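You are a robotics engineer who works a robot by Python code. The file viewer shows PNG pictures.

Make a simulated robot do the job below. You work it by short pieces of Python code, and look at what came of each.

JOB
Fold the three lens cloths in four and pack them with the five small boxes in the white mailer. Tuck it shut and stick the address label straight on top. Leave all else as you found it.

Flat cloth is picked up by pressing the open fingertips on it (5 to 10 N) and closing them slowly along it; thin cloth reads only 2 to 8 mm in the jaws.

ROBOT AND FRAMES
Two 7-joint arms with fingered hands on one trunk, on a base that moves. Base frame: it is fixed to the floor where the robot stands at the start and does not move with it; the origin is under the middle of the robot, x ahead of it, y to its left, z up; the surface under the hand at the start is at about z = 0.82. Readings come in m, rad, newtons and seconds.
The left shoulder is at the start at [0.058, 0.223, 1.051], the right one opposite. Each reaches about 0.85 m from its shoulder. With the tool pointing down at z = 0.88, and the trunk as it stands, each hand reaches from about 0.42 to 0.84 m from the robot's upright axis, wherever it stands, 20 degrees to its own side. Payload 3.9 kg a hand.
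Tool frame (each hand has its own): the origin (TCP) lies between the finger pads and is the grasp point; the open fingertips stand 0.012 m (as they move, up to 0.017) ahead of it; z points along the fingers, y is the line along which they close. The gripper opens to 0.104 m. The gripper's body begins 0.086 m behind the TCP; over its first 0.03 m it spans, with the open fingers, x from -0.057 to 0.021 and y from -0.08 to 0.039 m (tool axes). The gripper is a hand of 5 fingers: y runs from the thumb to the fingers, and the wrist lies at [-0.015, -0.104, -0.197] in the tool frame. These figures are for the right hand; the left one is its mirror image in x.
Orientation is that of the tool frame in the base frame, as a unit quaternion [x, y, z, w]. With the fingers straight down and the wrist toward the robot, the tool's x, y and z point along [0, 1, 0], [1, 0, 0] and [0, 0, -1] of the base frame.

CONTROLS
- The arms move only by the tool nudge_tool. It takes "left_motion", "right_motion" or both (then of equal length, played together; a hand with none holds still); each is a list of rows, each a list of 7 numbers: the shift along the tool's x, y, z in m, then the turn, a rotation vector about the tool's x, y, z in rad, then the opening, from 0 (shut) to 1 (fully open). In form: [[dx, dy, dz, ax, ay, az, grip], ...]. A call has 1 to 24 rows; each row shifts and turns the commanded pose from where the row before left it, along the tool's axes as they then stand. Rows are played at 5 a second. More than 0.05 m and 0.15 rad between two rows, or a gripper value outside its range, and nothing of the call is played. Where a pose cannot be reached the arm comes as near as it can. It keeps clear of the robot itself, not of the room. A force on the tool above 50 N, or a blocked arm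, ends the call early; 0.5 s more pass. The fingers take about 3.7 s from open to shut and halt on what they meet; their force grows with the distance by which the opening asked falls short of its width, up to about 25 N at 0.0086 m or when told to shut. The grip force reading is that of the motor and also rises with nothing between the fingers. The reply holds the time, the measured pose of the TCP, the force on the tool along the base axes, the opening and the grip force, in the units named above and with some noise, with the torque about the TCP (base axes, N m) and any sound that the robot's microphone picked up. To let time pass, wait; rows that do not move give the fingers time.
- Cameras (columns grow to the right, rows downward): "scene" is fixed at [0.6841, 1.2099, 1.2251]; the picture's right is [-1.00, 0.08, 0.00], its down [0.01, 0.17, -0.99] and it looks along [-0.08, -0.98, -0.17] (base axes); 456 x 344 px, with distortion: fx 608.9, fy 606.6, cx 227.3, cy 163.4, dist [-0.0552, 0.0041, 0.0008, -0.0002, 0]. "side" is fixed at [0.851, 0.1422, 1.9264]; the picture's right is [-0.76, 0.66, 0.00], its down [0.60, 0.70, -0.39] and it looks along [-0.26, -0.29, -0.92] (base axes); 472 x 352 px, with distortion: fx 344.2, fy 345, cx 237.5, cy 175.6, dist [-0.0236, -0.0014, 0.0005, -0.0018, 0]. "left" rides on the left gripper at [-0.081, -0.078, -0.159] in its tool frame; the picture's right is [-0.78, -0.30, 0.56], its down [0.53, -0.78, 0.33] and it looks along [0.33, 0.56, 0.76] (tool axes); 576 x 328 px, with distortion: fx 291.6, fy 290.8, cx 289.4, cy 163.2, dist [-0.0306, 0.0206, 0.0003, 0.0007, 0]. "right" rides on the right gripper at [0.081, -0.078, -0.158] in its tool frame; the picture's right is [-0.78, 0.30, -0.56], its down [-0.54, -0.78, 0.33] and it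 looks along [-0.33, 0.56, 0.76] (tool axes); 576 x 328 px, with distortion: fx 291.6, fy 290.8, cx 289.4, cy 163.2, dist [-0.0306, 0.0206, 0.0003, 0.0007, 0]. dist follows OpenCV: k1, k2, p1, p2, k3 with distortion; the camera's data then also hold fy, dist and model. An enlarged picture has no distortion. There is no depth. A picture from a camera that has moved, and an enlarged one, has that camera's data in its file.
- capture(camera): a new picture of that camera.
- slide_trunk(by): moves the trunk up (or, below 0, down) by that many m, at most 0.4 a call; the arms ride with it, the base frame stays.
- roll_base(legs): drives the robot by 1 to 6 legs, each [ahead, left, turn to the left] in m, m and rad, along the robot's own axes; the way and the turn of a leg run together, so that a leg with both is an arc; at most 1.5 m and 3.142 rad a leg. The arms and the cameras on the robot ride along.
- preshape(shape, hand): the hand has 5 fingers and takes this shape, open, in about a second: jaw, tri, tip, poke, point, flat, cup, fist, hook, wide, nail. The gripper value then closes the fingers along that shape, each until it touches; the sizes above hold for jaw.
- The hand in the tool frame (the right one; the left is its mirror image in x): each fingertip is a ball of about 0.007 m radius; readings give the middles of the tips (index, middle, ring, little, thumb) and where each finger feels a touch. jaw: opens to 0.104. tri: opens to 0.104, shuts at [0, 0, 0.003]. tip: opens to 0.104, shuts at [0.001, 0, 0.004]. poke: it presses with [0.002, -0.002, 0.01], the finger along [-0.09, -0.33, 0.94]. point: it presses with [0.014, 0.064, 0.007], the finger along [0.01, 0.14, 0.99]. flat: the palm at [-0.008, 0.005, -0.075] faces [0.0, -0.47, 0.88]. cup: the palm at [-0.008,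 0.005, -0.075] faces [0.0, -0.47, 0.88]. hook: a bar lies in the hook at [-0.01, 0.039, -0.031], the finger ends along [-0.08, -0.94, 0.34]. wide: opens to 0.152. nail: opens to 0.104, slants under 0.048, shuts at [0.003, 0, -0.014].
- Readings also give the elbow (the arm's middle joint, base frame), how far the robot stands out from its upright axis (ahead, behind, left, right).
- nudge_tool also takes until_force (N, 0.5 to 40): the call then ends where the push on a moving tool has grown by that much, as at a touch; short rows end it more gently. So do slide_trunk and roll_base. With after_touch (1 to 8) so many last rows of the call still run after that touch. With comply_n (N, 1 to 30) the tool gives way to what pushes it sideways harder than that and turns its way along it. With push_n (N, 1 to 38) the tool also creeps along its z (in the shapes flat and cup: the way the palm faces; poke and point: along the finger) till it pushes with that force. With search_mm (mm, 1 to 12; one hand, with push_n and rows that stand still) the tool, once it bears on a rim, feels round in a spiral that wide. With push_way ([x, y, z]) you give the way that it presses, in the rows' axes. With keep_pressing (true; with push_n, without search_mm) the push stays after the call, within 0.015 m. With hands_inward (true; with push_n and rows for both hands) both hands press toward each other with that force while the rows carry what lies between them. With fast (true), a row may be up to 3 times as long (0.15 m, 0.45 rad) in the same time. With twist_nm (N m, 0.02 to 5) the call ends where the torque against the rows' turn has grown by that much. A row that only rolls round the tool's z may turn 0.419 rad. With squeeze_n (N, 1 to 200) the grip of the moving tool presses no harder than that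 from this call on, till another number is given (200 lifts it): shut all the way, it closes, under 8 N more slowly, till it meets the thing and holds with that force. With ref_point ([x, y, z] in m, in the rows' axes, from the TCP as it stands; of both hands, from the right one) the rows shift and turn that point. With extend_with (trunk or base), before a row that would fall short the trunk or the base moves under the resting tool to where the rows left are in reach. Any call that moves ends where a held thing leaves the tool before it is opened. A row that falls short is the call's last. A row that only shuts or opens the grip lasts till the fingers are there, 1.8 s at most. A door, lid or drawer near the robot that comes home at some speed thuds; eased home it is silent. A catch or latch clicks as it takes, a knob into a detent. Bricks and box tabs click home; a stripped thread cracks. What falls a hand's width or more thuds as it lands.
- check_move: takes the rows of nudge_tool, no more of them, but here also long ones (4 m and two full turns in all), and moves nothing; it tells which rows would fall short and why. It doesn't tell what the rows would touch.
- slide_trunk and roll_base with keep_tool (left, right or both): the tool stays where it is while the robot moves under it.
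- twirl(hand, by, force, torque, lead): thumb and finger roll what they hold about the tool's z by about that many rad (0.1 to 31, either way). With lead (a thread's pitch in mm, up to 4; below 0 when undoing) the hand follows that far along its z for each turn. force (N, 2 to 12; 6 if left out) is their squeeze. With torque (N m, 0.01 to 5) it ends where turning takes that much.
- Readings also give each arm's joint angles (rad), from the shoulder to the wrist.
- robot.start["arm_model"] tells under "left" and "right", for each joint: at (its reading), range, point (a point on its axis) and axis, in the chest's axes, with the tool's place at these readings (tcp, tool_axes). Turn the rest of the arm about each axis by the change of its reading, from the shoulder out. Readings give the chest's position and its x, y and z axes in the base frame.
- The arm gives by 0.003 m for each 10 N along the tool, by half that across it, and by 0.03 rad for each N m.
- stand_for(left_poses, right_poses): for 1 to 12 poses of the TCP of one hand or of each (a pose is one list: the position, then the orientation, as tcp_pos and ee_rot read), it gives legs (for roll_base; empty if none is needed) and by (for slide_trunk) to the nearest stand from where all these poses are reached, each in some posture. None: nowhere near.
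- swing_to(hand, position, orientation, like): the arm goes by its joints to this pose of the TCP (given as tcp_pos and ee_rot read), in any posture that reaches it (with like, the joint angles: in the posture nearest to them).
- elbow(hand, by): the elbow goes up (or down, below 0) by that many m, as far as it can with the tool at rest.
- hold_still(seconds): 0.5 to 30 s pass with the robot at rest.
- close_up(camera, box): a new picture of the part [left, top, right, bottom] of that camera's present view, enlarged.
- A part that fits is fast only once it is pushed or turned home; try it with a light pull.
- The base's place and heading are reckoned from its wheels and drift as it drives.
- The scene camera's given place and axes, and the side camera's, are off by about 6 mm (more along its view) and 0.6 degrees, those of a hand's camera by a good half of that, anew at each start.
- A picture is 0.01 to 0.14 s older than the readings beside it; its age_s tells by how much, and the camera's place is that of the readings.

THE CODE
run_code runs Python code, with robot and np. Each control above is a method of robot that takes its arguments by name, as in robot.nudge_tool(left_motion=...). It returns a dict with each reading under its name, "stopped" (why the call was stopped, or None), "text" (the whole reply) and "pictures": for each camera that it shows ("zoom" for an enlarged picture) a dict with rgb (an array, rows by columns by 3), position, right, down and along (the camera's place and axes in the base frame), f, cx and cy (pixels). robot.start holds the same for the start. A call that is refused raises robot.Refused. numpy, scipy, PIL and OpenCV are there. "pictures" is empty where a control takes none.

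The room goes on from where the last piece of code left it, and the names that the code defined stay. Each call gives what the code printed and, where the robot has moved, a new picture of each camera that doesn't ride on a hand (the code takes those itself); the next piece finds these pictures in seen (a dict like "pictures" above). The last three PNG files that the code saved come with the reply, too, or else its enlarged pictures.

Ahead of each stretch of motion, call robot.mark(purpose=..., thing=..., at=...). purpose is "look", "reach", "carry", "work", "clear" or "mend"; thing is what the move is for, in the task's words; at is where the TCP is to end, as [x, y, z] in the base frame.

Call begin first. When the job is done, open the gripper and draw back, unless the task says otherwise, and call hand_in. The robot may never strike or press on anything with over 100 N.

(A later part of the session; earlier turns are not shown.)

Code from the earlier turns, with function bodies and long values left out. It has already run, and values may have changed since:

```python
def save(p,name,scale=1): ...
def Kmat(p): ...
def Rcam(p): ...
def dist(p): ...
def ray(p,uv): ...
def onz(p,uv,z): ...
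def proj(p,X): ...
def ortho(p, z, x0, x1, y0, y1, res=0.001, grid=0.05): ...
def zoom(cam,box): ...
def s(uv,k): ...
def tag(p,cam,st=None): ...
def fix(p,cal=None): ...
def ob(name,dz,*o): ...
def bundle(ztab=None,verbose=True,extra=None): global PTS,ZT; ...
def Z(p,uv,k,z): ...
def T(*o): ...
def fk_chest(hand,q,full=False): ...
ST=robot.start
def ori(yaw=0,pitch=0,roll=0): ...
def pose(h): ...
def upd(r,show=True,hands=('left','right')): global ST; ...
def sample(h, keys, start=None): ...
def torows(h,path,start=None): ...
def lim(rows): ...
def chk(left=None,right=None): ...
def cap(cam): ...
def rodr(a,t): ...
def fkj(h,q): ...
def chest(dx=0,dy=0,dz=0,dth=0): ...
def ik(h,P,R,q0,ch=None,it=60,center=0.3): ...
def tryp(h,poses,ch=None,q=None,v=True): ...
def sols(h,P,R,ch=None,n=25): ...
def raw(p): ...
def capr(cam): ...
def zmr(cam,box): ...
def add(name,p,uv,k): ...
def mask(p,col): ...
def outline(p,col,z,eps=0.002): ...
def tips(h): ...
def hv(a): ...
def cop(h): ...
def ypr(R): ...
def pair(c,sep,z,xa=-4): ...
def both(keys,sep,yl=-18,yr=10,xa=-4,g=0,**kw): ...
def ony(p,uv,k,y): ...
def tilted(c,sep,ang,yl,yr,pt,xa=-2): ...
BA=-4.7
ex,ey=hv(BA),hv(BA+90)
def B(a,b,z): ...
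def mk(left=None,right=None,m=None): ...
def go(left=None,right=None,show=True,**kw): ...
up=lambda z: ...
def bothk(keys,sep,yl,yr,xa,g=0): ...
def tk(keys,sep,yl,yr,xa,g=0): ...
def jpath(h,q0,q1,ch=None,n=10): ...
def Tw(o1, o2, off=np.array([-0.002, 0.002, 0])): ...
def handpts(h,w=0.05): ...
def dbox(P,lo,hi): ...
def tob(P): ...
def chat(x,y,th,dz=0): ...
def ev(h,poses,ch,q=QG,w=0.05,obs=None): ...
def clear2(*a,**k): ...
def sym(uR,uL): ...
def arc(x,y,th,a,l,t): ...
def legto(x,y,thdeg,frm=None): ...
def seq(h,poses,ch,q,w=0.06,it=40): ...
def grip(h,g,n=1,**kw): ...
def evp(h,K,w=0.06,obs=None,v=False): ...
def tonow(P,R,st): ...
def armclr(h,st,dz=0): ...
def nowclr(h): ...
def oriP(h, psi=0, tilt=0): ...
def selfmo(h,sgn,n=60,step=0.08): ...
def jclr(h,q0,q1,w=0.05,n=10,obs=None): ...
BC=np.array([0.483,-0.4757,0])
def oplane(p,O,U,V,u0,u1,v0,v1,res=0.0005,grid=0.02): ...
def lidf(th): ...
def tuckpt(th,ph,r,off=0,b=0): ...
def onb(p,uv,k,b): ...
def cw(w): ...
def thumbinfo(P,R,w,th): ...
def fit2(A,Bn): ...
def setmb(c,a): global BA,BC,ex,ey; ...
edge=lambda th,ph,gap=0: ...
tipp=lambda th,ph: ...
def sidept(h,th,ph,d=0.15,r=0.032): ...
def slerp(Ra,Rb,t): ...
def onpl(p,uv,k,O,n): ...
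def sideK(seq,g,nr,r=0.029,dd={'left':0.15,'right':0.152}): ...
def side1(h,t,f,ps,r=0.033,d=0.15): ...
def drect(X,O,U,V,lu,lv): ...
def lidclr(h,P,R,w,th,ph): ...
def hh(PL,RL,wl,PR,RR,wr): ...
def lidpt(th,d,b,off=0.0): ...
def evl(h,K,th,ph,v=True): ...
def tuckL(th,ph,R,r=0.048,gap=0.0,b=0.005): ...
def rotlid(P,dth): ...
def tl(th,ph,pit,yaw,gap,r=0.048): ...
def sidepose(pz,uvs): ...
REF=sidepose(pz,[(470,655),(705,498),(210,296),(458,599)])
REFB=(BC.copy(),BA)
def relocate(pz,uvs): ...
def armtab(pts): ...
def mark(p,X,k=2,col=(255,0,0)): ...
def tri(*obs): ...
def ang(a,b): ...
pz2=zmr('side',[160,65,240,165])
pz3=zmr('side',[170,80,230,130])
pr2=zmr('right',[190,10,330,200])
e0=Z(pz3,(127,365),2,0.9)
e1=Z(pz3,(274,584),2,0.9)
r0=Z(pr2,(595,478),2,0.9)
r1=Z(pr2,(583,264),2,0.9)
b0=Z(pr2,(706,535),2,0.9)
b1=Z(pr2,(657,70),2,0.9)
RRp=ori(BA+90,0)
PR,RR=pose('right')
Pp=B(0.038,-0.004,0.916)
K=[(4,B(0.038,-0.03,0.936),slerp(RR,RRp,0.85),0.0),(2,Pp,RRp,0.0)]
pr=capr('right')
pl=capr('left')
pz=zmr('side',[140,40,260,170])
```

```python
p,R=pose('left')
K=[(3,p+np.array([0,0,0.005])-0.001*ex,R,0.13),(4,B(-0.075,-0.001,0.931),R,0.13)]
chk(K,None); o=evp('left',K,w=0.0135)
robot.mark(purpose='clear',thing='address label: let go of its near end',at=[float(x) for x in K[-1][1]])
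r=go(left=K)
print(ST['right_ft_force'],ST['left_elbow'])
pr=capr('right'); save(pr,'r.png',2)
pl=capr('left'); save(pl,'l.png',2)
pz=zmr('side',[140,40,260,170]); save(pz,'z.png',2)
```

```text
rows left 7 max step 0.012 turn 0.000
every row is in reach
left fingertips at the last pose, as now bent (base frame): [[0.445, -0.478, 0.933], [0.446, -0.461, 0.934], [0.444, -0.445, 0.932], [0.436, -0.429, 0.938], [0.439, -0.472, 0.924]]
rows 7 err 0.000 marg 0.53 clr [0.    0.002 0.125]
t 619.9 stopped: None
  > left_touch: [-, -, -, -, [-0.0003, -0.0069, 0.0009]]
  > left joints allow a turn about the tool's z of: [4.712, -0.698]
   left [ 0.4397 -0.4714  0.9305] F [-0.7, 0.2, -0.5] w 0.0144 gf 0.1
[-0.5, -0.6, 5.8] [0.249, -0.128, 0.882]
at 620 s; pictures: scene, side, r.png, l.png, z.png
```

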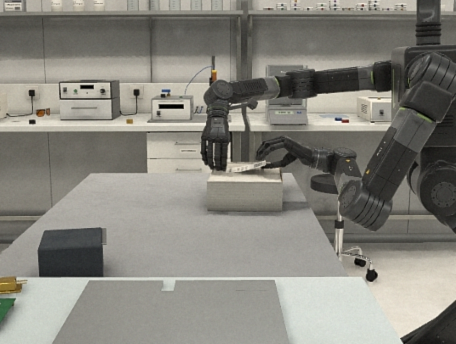

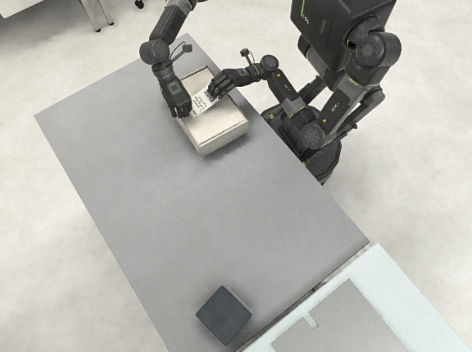

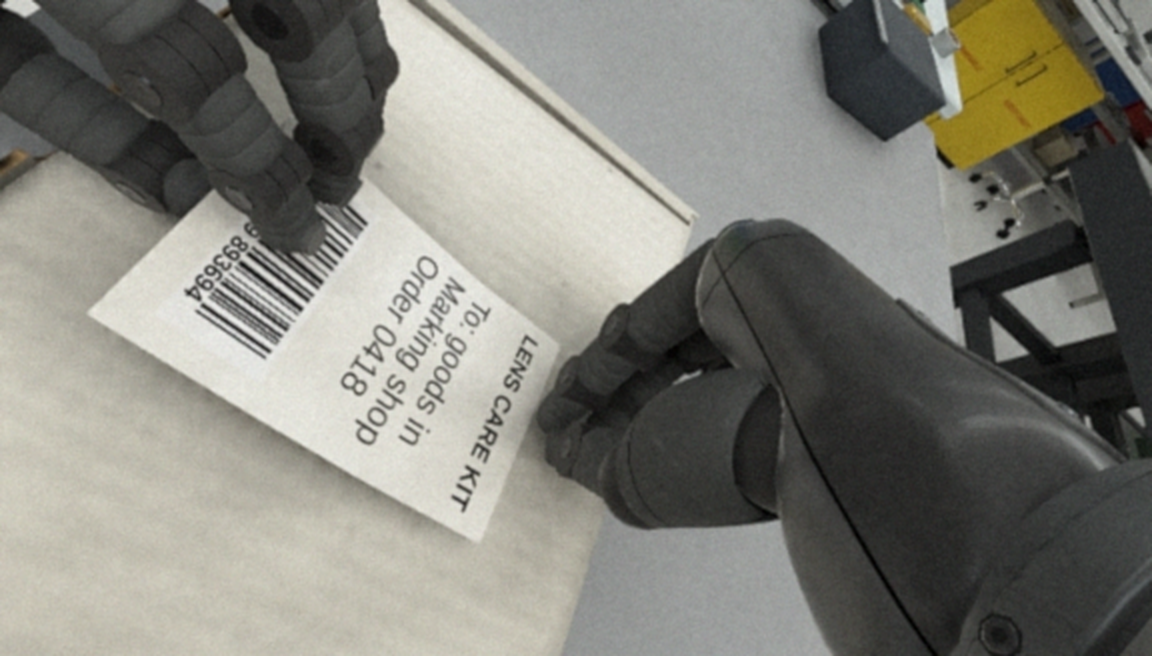

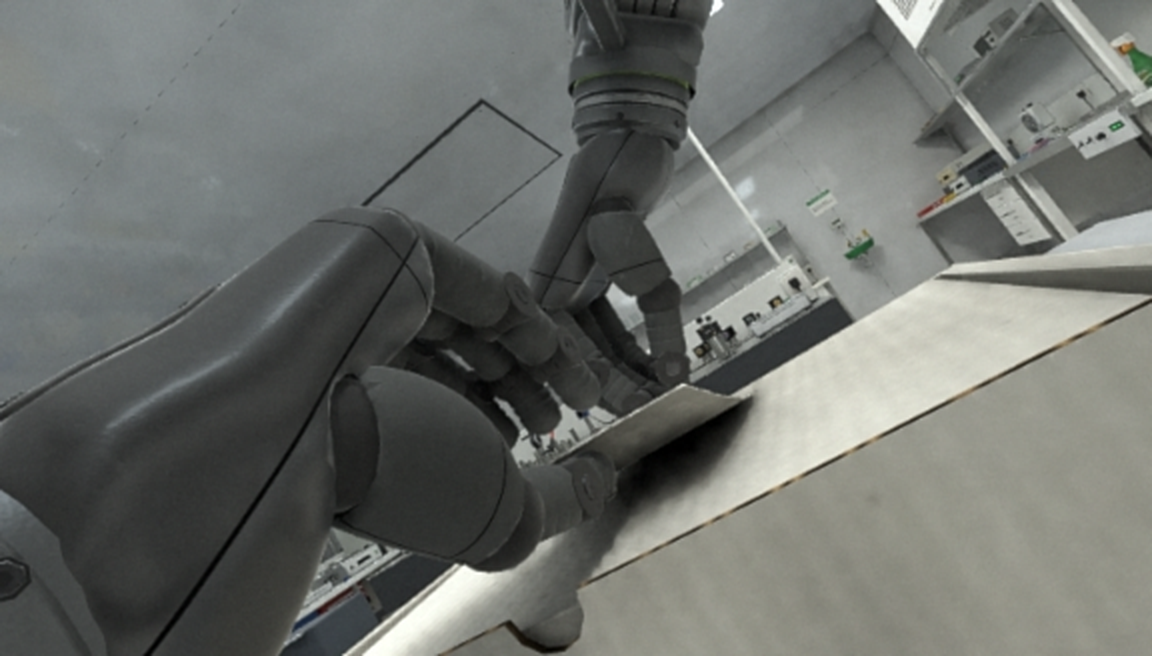

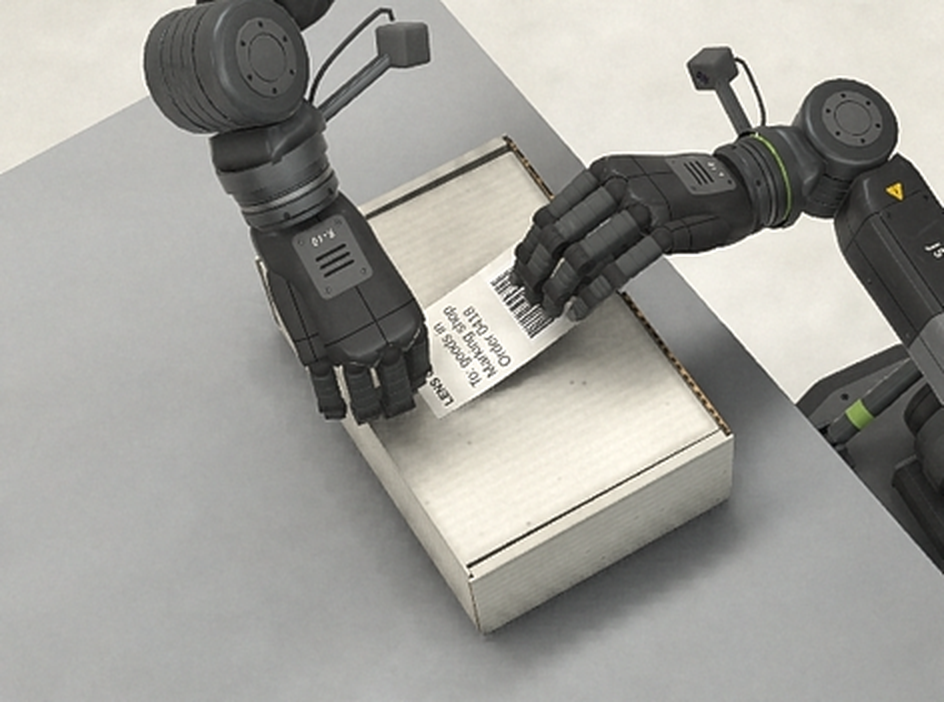

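```python
print(REF,REFB)
BC0,BA0=BC.copy(),BA
old=[Z(pz,uv,2,z) for uv,z in [((448,656),0.82),((695,513),0.82),((434,601),0.901),((464,153),0.901),((695,453),0.901)]]
new=[Z(pz,uv,2,z) for uv,z in [((483,634),0.82),((731,493),0.82),((471,578),0.901),((505,135),0.901),((733,434),0.901)]]
Rz,d,t,e=fit2(np.array(old)[:,:2],np.array(new)[:,:2]); c=Rz@BC0[:2]+d; print('turn',t,'res',e,'shift',tob(np.r_[c,0]))
p0=tag(dict(robot.start['pictures']['side']),'side')
im0=p0['rgb'][40:180,130:280]; im1=capr('side')['rgb'][40:180,130:280]
save(np.hstack([im0,im1]),'c.png',4)
pr2=zmr('right',[20,40,260,200]); save(pr2,'r2.png',2)
pl2=zmr('left',[240,170,400,270]); save(pl2,'l2.png',2)
print(r['text'])
```

```text
[array([ 0.6234, -0.3374,  0.82  ]), array([ 0.4279, -0.3258,  0.82  ]), array([ 0.6089, -0.6228,  0.901 ]), array([ 0.6223, -0.3374,  0.901 ])] (array([ 0.5152, -0.4773,  0.    ]), np.float64(-2.939794874422837))
turn -0.742159981006516 res 0.0012487823771719087 shift [[-0.03    0.0001  0.    ]]
time: 619.9
left_tcp_pos: [0.4397, -0.4714, 0.9305]
left_ee_rot: [0.645, 0.562, 0.341, 0.39]
left_ft_force: [-0.7, 0.2, -0.5]
left_moment: [0.04, -0.03, 0.06]
left_grip_width: 0.0144
left_grasp_force: 0.1
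left_shape: jaw
left_fingertips: [[-0.0057, 0.013, 0.0043], [0.0104, 0.0138, 0.003], [0.0269, 0.0143, -0.0008], [0.0432, 0.0161, -0.0115], [0.0004, -0.0147, 0.0033]]
left_touch: [-, -, -, -, [-0.0003, -0.0069, 0.0009]]
left_joint angles: [0.517, 0.171, -1.374, 1.887, -1.218, -1.527, 1.354]
left_elbow: [0.249, -0.128, 0.882]
right_tcp_pos: [0.5505, -0.4875, 0.912]
right_ee_rot: [0.066, 0.998, 0.002, -0.001]
right_ft_force: [-0.5, -0.6, 5.8]
right_still pressing with: 5
right_moment: [0.07, 0.04, 0.01]
right_grip_width: 0.0
right_grasp_force: 8.3
right_shape: jaw
right_fingertips: [[0.006, 0.0047, 0.0035], [-0.0113, 0.0039, 0.0024], [-0.0283, 0.0046, -0.0004], [-0.0429, 0.0066, -0.0113], [-0.0008, -0.0031, 0.0023]]
right_joint angles: [1.496, 0.33, -1.553, 1.052, 2.053, -1.148, -1.087]
right_elbow: [0.277, -0.719, 1.133]
left joints allow a turn about the tool's z of: [4.712, -0.698]
trunk travel left (down, up): [-0.286, 0.106]
robot x, y, heading: [0.015, -0.338, -0.231]
stands out: [0.63, 0.38, 0.32, 0.38]
chest position: [0.003, -0.3371, 1.171]
chest axes: [[0.9728, -0.2276, -0.0427], [0.2278, 0.9737, 0.0006], [0.0414, -0.0103, 0.9991]]
at 620 s; pictures: c.png, r2.png, l2.png
```

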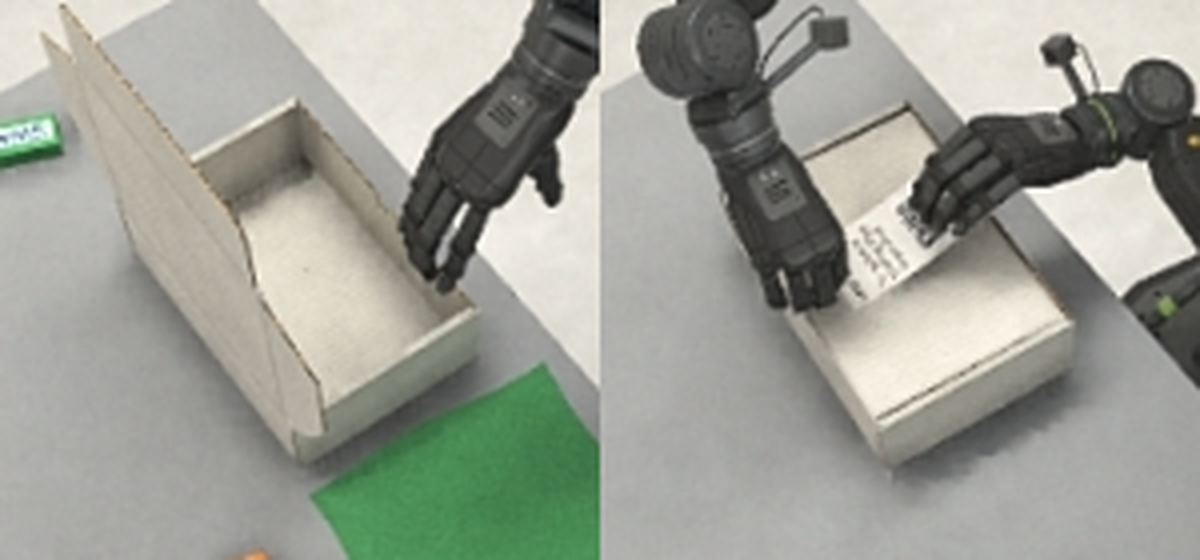

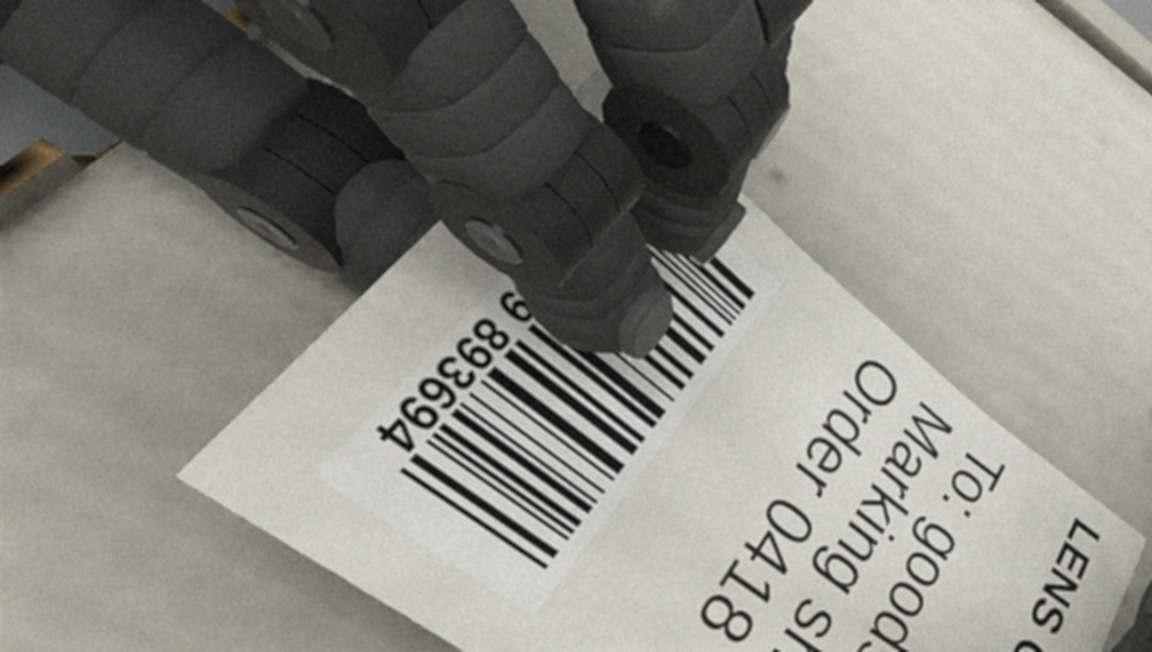

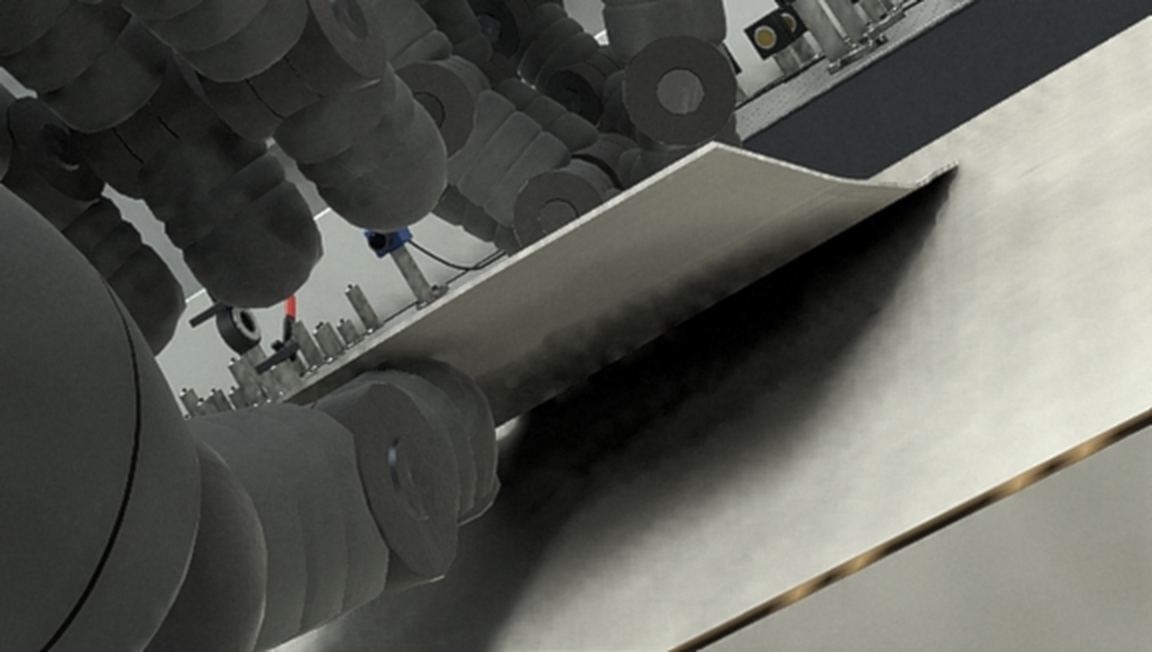

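```python
setmb(c,BA0+t); print(BC,BA)
RRp=ori(BA+90,0)
p,R=pose('right')
Pp=B(0.028,-0.005,0.914)
K=[(1,p+np.array([0,0,0.007])-0.005*ex,RRp,0.0),(2,Pp+np.array([0,0,0.004])+0.005*ex,RRp,0.0),(1,Pp,RRp,0.0)]
PLn,RLn=pose('left'); print([hh(PLn,RLn,0.014,k[1],k[2],0.0) for k in K])
robot.mark(purpose='mend',thing='address label: hold it down again after the mailer slid',at=[float(x) for x in B(0.028,-0.005,0.909)])
r=go(right=K)
r=upd(robot.nudge_tool(right_motion=[[0,0,0,0,0,0,0]]*5,push_n=8,keep_pressing=True))
print(tob(pose('right')[0]),ST['right_mean force'],ST['left_mean force'])
pr=capr('right'); save(pr,'r.png',2)
pl2=zmr('left',[240,170,400,270]); save(pl2,'l2.png',2)
pz=zmr('side',[140,40,260,170]); save(pz,'z.png',2)
```

```text
[ 0.4842 -0.4755  0.    ] -8.342159981006516
[0.076, 0.046, 0.042]
t 621.4 stopped: None
  > left_touch: [-, -, -, -, [-0.0003, -0.0077, 0.0037]]
  > right joints allow a turn about the tool's z of: [3.84, -1.396]
   right [ 0.5121 -0.4851  0.9119] F [0.1, 0.2, 0.2] w 0.0 gf 2.8
   off target right [ 0.0009 -0.0005 -0.0021] 0.004
t 622.6 stopped: None
  > left_touch: [-, -, -, -, [-0.0001, -0.008, 0.0021]]
  > right joints allow a turn about the tool's z of: [3.84, -1.396]
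   left [ 0.4394 -0.4716  0.9305] F [-0.1, -0.3, -0.9] w 0.0144 gf 0.0
   right [ 0.5117 -0.4844  0.9116] F [-0.2, -0.3, 9.0] w 0.0 gf 8.4
[[ 0.0285 -0.0048  0.9116]] [-0.35, -0.15, 6.94] [-0.33, 0.2, -0.77]
at 623 s; pictures: scene, side, r.png, l2.png, z.png
```

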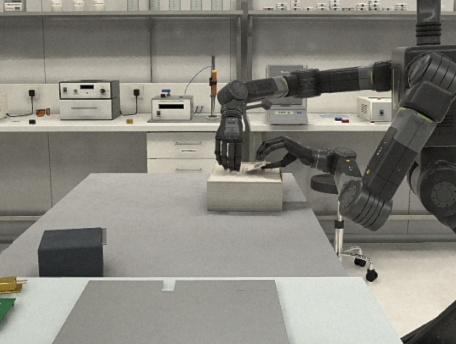

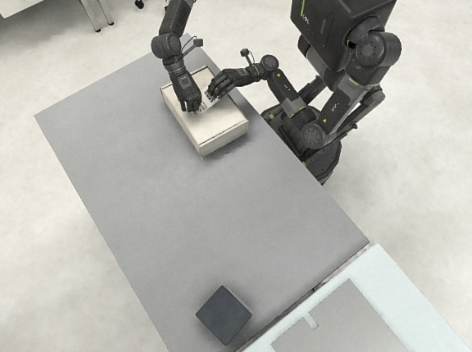

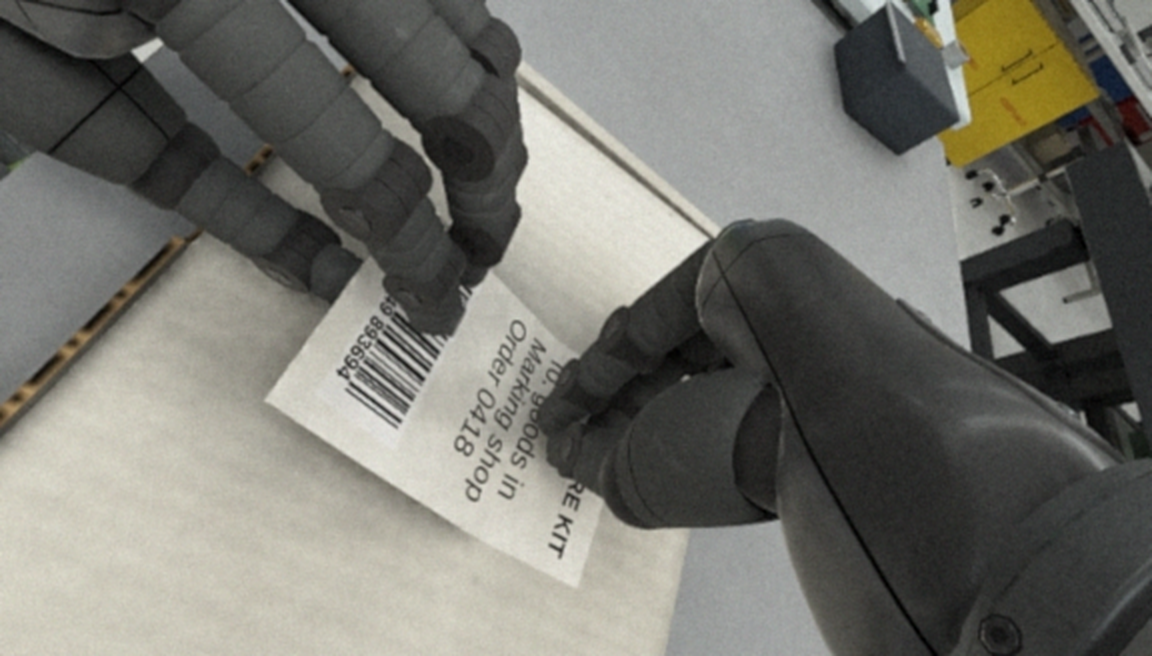

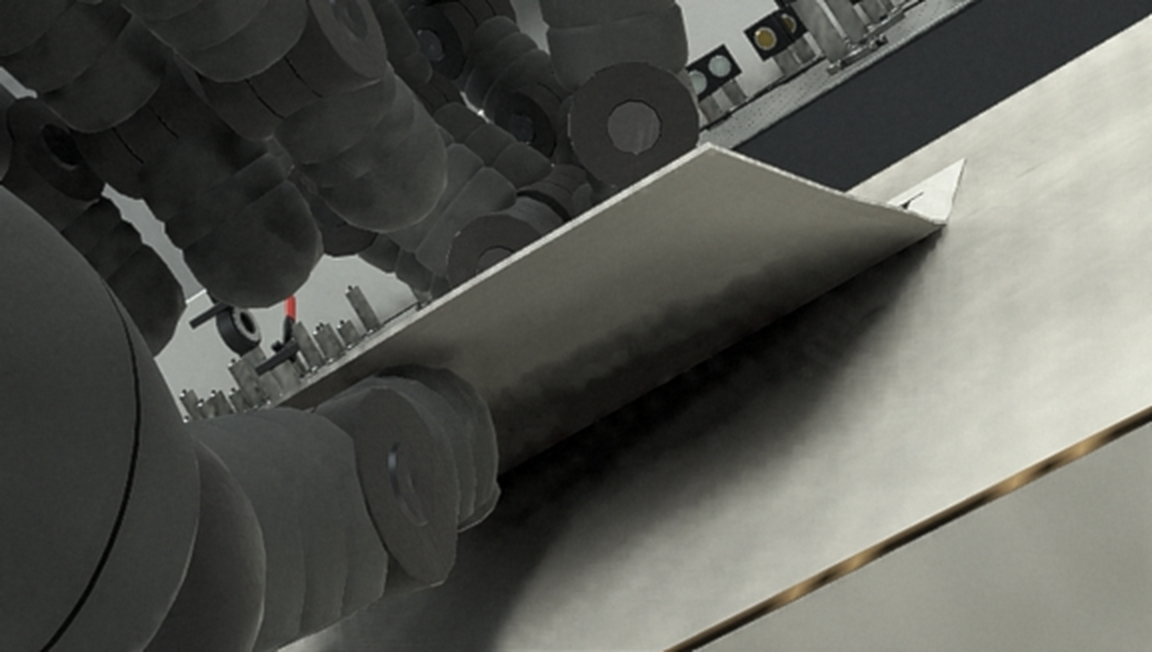

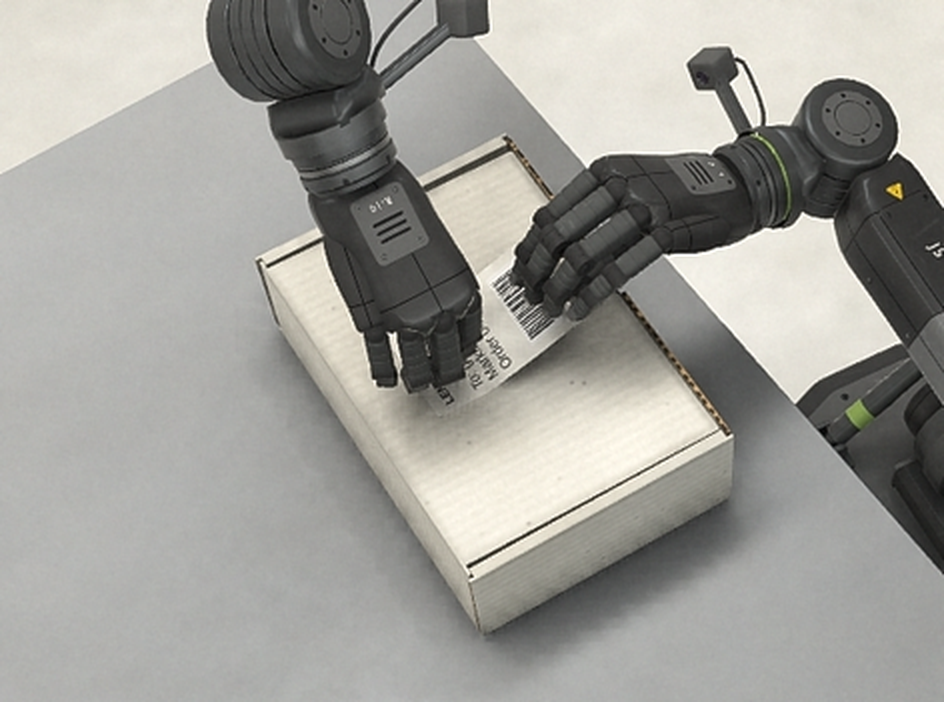

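```python
p,R=pose('left')
K=[(6,p-0.024*ex+np.array([0,0,-0.001]),R,0.13)]
chk(K,None); o=evp('left',K,w=0.0135)
robot.mark(purpose='clear',thing='address label: thumb out from under its near end',at=[float(x) for x in K[-1][1]])
r=go(left=K,until_force=3)
print(ST['right_ft_force'],ST['left_elbow'],tob(pose('left')[0]))
pr=capr('right'); save(pr,'r.png',2)
pl2=zmr('left',[240,170,400,270]); save(pl2,'l2.png',2)
pz=zmr('side',[140,40,260,170]); save(pz,'z.png',2)
```

```text
rows left 6 max step 0.004 turn 0.000
every row is in reach
left fingertips at the last pose, as now bent (base frame): [[0.424, -0.476, 0.94], [0.426, -0.459, 0.941], [0.426, -0.442, 0.942], [0.418, -0.425, 0.95], [0.411, -0.468, 0.914]]
rows 6 err 0.000 marg 0.52 clr [0.004 0.004 0.134]
t 624.2 stopped: None
  > left joints allow a turn about the tool's z of: [4.538, -0.698]
   left [ 0.4148 -0.4682  0.9294] F [-0.5, 0.3, -0.4] w 0.0137 gf 0.1
[0.1, -0.2, 8.2] [0.236, -0.127, 0.875] [[-0.0698 -0.0028  0.9294]]
at 624 s; pictures: scene, side, r.png, l2.png, z.png
```

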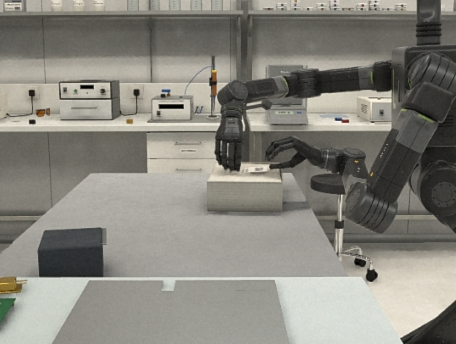

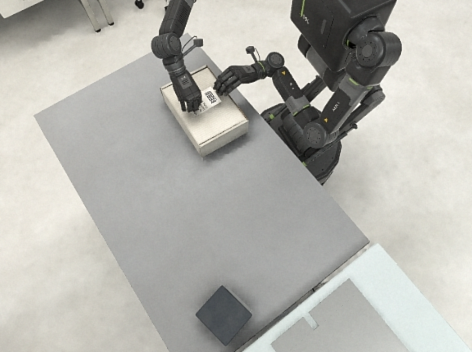

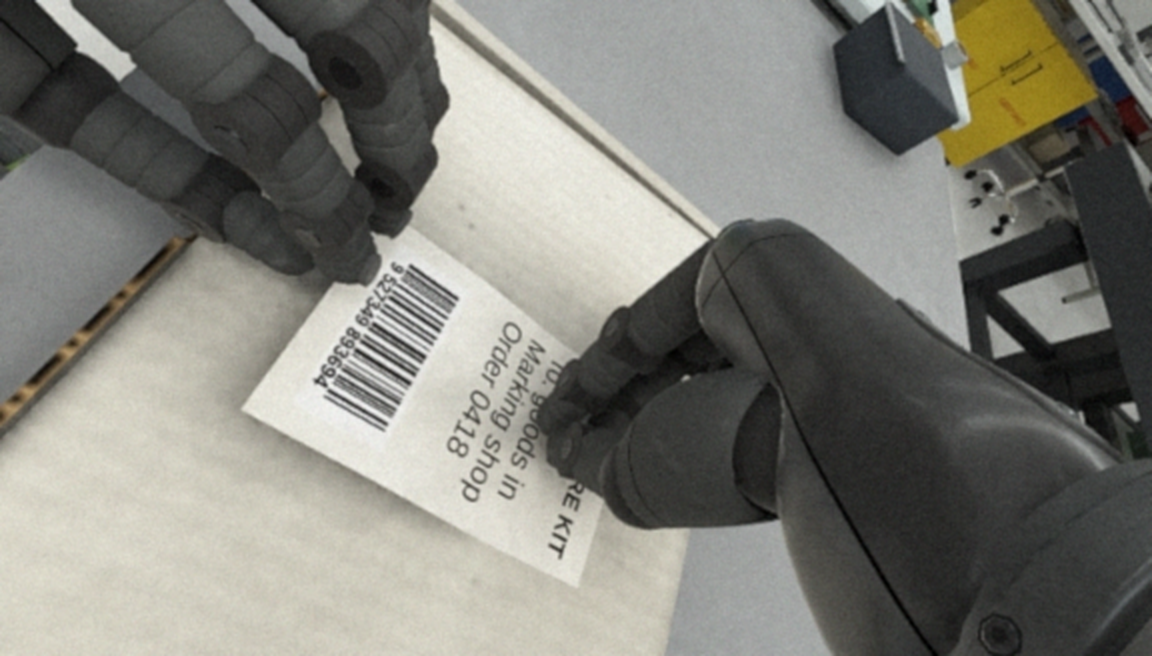

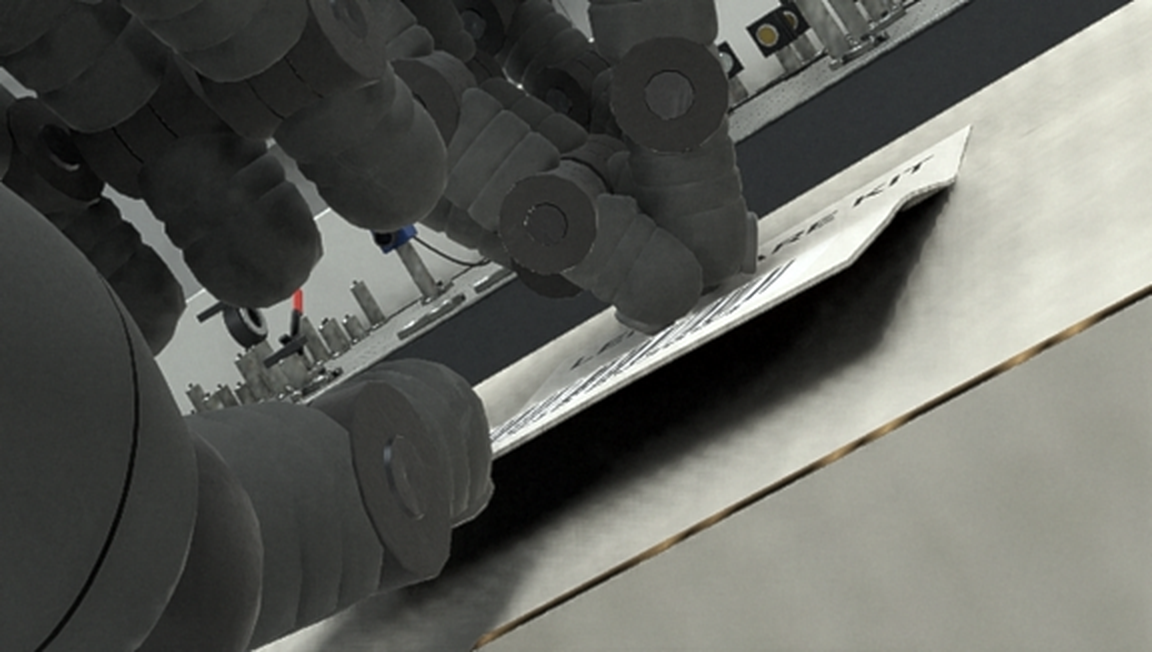

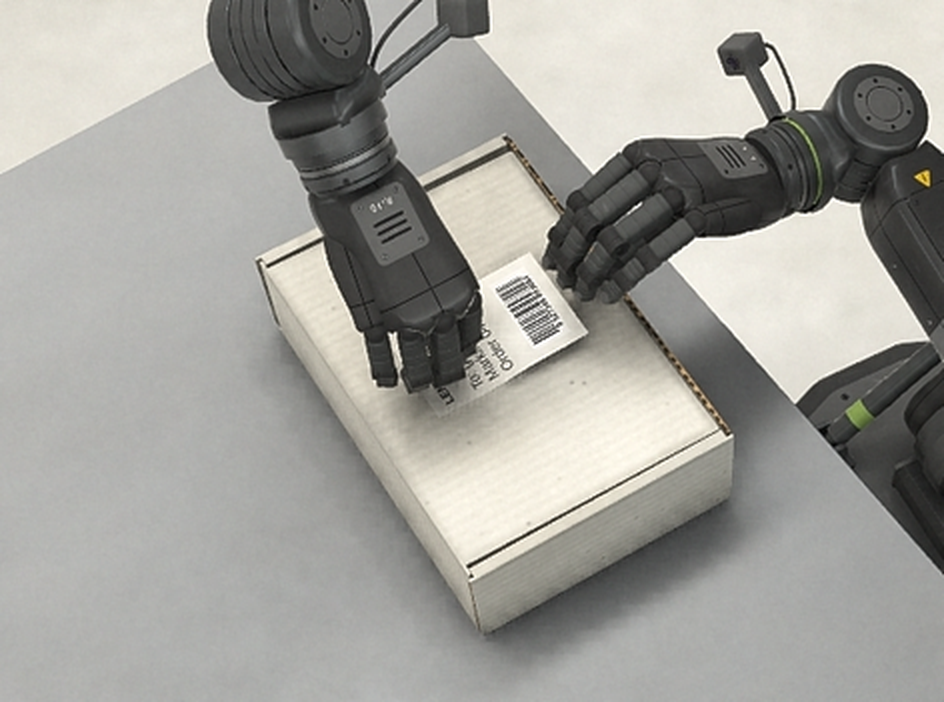

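```python
p,R=pose('left'); PRn,RRn=pose('right')
for yw,pt in [(-35,35),(-45,25),(-25,40)]:
    Rs=ori(BA+yw,pt); Ps=B(-0.03,0.112,0.921)
    K=[(2,B(-0.075,0.01,0.95),slerp(R,Rs,0.1),0.1),(5,B(-0.04,0.105,0.945),slerp(R,Rs,0.9),0.0),(2,Ps,Rs,0.0)]
    print(yw,pt); chk(K,None); o=evp('left',K,w=0.0)
    print('hh path',[hh(k[1],k[2],0.0,PRn,RRn,0.0) for k in K],'hh strokes',[hh(Ps-[0,0,0.008],Rs,0.0,B(a,b,0.908),RRn,0.0) for a,b in [(-0.042,-0.006),(-0.042,0.018),(0.04,0.018)]])
chk(None,[(2,B(-0.042,-0.008,0.908),RRn,0.0),(1,B(-0.042,0.018,0.908),RRn,0.0),(2,B(0.04,0.018,0.908),RRn,0.0),(2,B(0.04,-0.036,0.908),RRn,0.0),(2,B(-0.042,-0.036,0.908),RRn,0.0)])
```

```text
-35 35
  rows left 9 max step 0.026 turn 0.124
every row is in reach
left fingertips at the last pose, as now bent (base frame): [[0.477, -0.374, 0.925], [0.489, -0.362, 0.927], [0.498, -0.349, 0.929], [0.506, -0.334, 0.94], [0.464, -0.353, 0.91]]
rows 9 err 0.000 marg 0.12 clr [0.003 0.015 0.133]
hh path [0.073, 0.073, 0.072] hh strokes [0.058, 0.035, 0.063]
-45 25
  rows left 9 max step 0.026 turn 0.163
every row is in reach
left fingertips at the last pose, as now bent (base frame): [[0.475, -0.375, 0.923], [0.489, -0.365, 0.924], [0.501, -0.355, 0.927], [0.512, -0.342, 0.938], [0.464, -0.351, 0.912]]
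rows 12 err 0.000 marg 0.12 clr [0.004 0.015 0.149]
hh path [0.073, 0.072, 0.067] hh strokes [0.053, 0.03, 0.057]
-25 40
  rows left 9 max step 0.026 turn 0.094
every row is in reach
left fingertips at the last pose, as now bent (base frame): [[0.479, -0.372, 0.926], [0.488, -0.358, 0.928], [0.495, -0.344, 0.93], [0.499, -0.327, 0.94], [0.464, -0.355, 0.909]]
rows 9 err 0.000 marg 0.13 clr [0.003 0.016 0.125]
hh path [0.073, 0.072, 0.074] hh strokes [0.06, 0.036, 0.064]
  rows right 9 max step 0.055 turn 0.000
every row is in reach
right fingertips at the last pose, as now bent (base frame): [[0.432, -0.5, 0.9], [0.449, -0.503, 0.901], [0.465, -0.505, 0.904], [0.481, -0.505, 0.916], [0.438, -0.508, 0.902]]
at 624 s; pictures: scene, side
```

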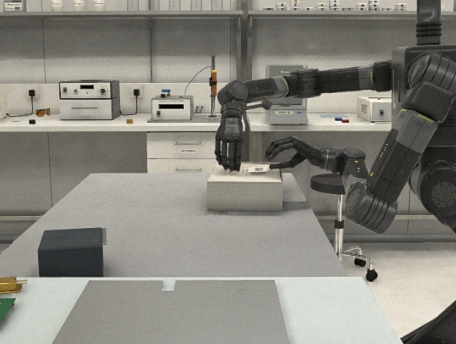

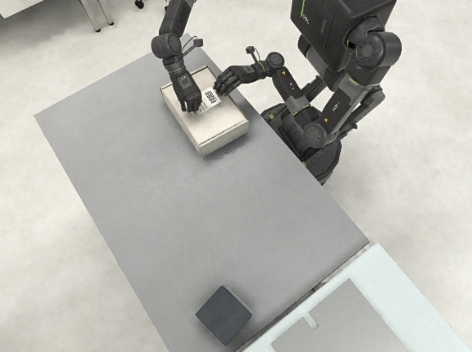

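```python
p,R=pose('left')
Rs=ori(BA-35,32); Ps=B(-0.025,0.112,0.919)
K=[(2,B(-0.075,0.01,0.95),slerp(R,Rs,0.1),0.1),(5,B(-0.035,0.105,0.945),slerp(R,Rs,0.9),0.0),(2,Ps,Rs,0.0)]
o=evp('left',K,w=0.0,v=True)
robot.mark(purpose='reach',thing='white mailer: steady it beside the label',at=[float(x) for x in Ps-[0,0,0.008]])
r=go(left=K)
p,R=pose('left')
robot.mark(purpose='work',thing='white mailer: hold it still while the label is smoothed',at=[float(x) for x in Ps-[0,0,0.008]])
r=upd(robot.nudge_tool(left_motion=[[0,0,0,0,0,0,0]]*5,push_n=6,push_way=[float(x) for x in R.T@np.array([0,0,-1.0])],keep_pressing=True))
print(tob(pose('left')[0]),tob(pose('right')[0]),ST['left_elbow'])
pr=capr('right'); save(pr,'r.png',2)
pl=capr('left'); save(pl,'l.png',2)
pz=zmr('side',[140,40,260,170]); save(pz,'z.png',2)
```

```text
[ 0.412 -0.463  0.943] 0.0 0.51 (0.024, 0.028, 0.154) [ 0.23 -0.12  0.87]
[ 0.411 -0.455  0.95 ] 0.0 0.44 (0.031, 0.034, 0.159) [ 0.22 -0.11  0.87]
[ 0.416 -0.44   0.95 ] 0.0 0.32 (0.031, 0.035, 0.158) [ 0.22 -0.08  0.87]
[ 0.427 -0.419  0.949] 0.0 0.21 (0.03, 0.038, 0.154) [ 0.23 -0.04  0.89]
[ 0.441 -0.396  0.948] 0.0 0.15 (0.03, 0.04, 0.148) [0.25 0.   0.91]
[ 0.455 -0.377  0.947] 0.0 0.13 (0.028, 0.044, 0.145) [0.26 0.04 0.95]
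[ 0.465 -0.367  0.945] 0.0 0.16 (0.027, 0.037, 0.149) [0.28 0.06 0.98]
[ 0.471 -0.363  0.936] 0.0 0.19 (0.018, 0.027, 0.144) [0.28 0.07 0.99]
[ 0.476 -0.361  0.919] 0.0 0.24 (0.001, 0.014, 0.133) [0.28 0.07 0.99]
rows 9 err 0.000 marg 0.13 clr [0.001 0.014 0.133]
t 626.5 stopped: None
  > left joints allow a turn about the tool's z of: [1.047, -1.745]
   left [ 0.4766 -0.3607  0.919 ] F [-0.9, -0.1, -0.4] w 0.0 gf 3.5
t 628.1 stopped: None
  > left_touch: [-, -, -, -, [-0.0018, -0.0027, 0.0086]]
  > left joints allow a turn about the tool's z of: [5.411, -1.745]
   left [ 0.4753 -0.3602  0.9115] F [-0.8, 1.1, 4.6] w 0.0 gf 7.4
   right [ 0.5117 -0.4839  0.9116] F [-0.1, -2.0, 8.4] w 0.0 gf 7.8
[[-0.0256  0.1128  0.9115]] [[ 0.0284 -0.0043  0.9116]] [0.289, 0.082, 1.013]
at 628 s; pictures: scene, side, r.png, l.png, z.png
```

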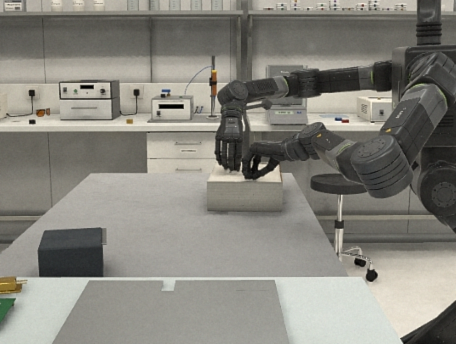

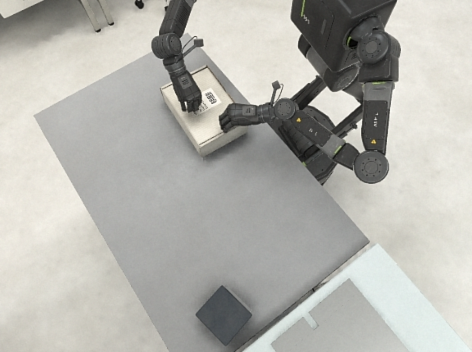

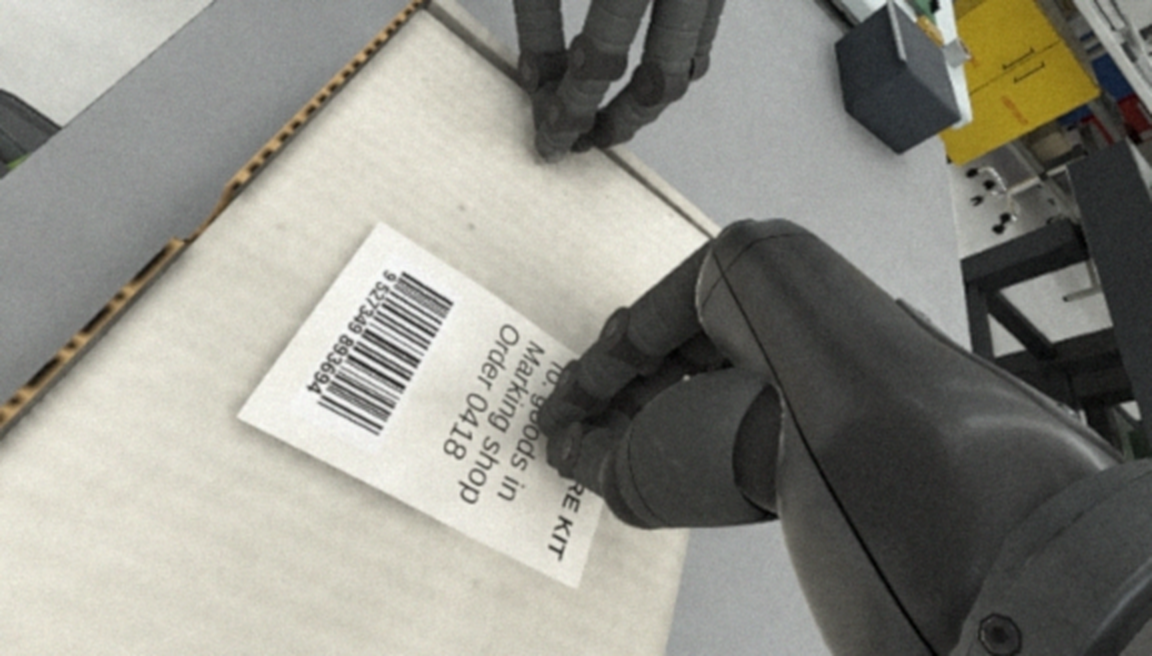

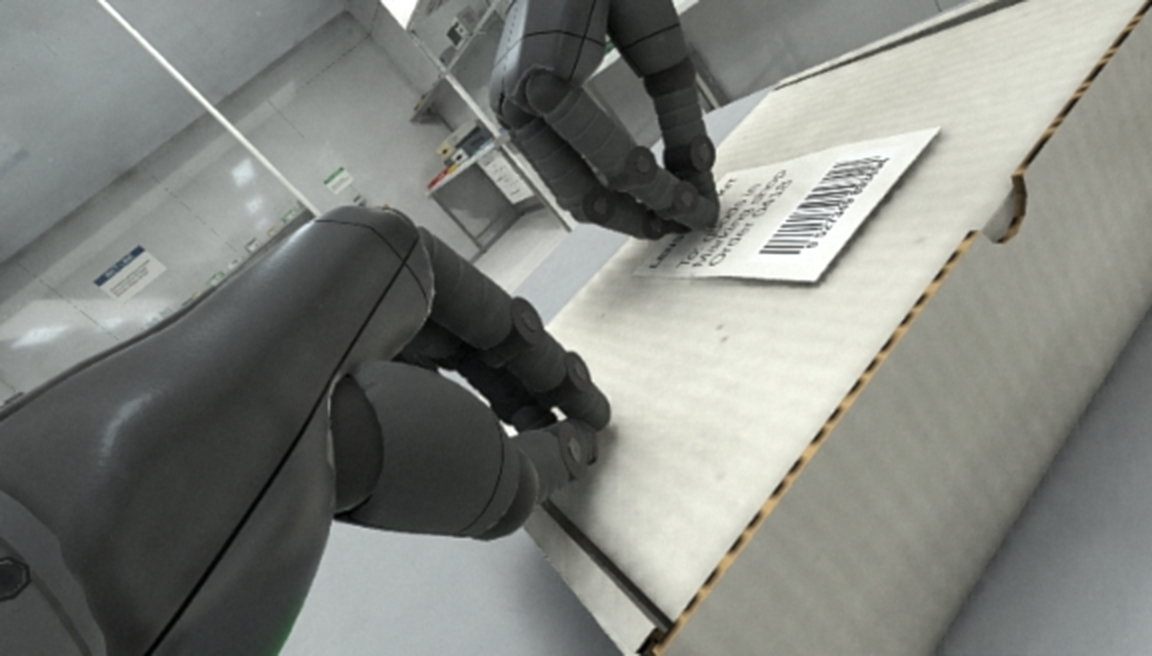

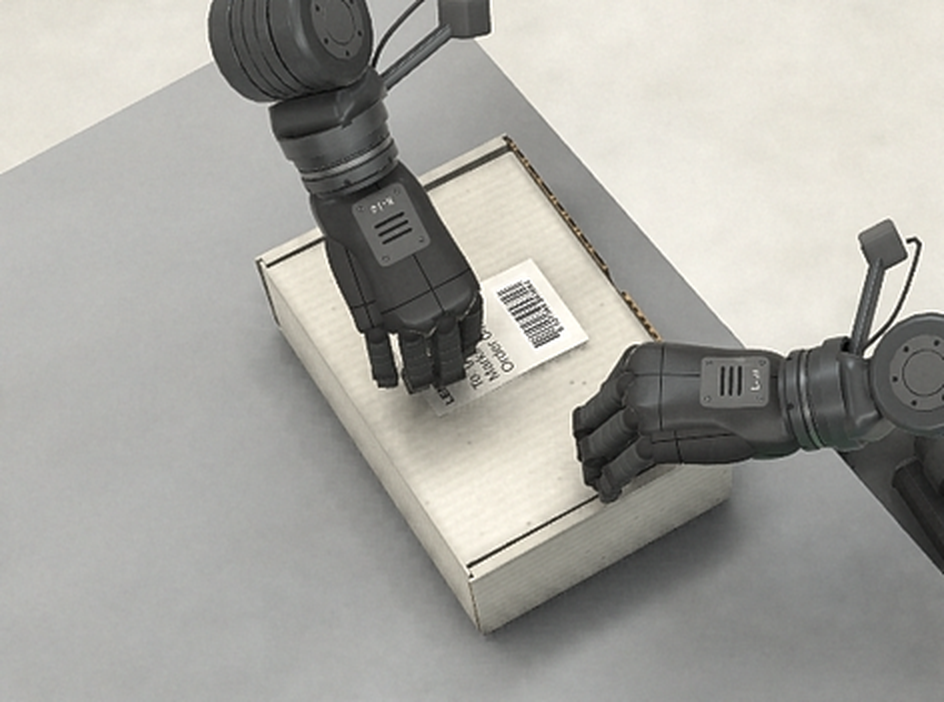

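```python
def stroke(pts,step=0.011,push=6,pad=0,**kw):
    p,R=pose('right'); cur=tob(p)[0][:2]; rows=[]
    for q in pts:
        d=np.array(q)-cur; n=max(1,int(np.ceil(np.linalg.norm(d)/step))); w=(d[0]*ex+d[1]*ey)/n
        rows+=[[float(x) for x in R.T@w]+[0,0,0,0]]*n; cur=np.array(q)
    rows+=[[0,0,0,0,0,0,0]]*pad
    print(len(rows),'rows'); return upd(robot.nudge_tool(right_motion=rows,push_n=push,**kw))
robot.mark(purpose='work',thing='address label: smooth it onto the lid',at=[float(x) for x in B(-0.041,-0.008,0.908)])
r=stroke([(-0.041,-0.007)],step=0.009,push=6,pad=1,keep_pressing=True)
print(tob(pose('left')[0]),tob(pose('right')[0]))
pr=capr('right'); save(pr,'r.png',2)
pl=capr('left'); save(pl,'l.png',2)
pz=zmr('side',[140,40,260,170]); save(pz,'z.png',2)
```

```text
9 rows
t 630.4 stopped: None
  > left_touch: [-, -, -, -, [-0.0009, -0.0003, 0.0061]]
  > right joints allow a turn about the tool's z of: [3.316, -2.443]
   left [ 0.4748 -0.3596  0.9085] F [-2.0, 1.8, 6.7] w 0.0 gf 4.8
   right [ 0.4427 -0.4759  0.9099] F [1.3, 0.0, 5.2] w 0.0 gf 8.0
[[-0.0262  0.1133  0.9085]] [[-0.041  -0.0064  0.9099]]
at 630 s; pictures: scene, side, r.png, l.png, z.png
```

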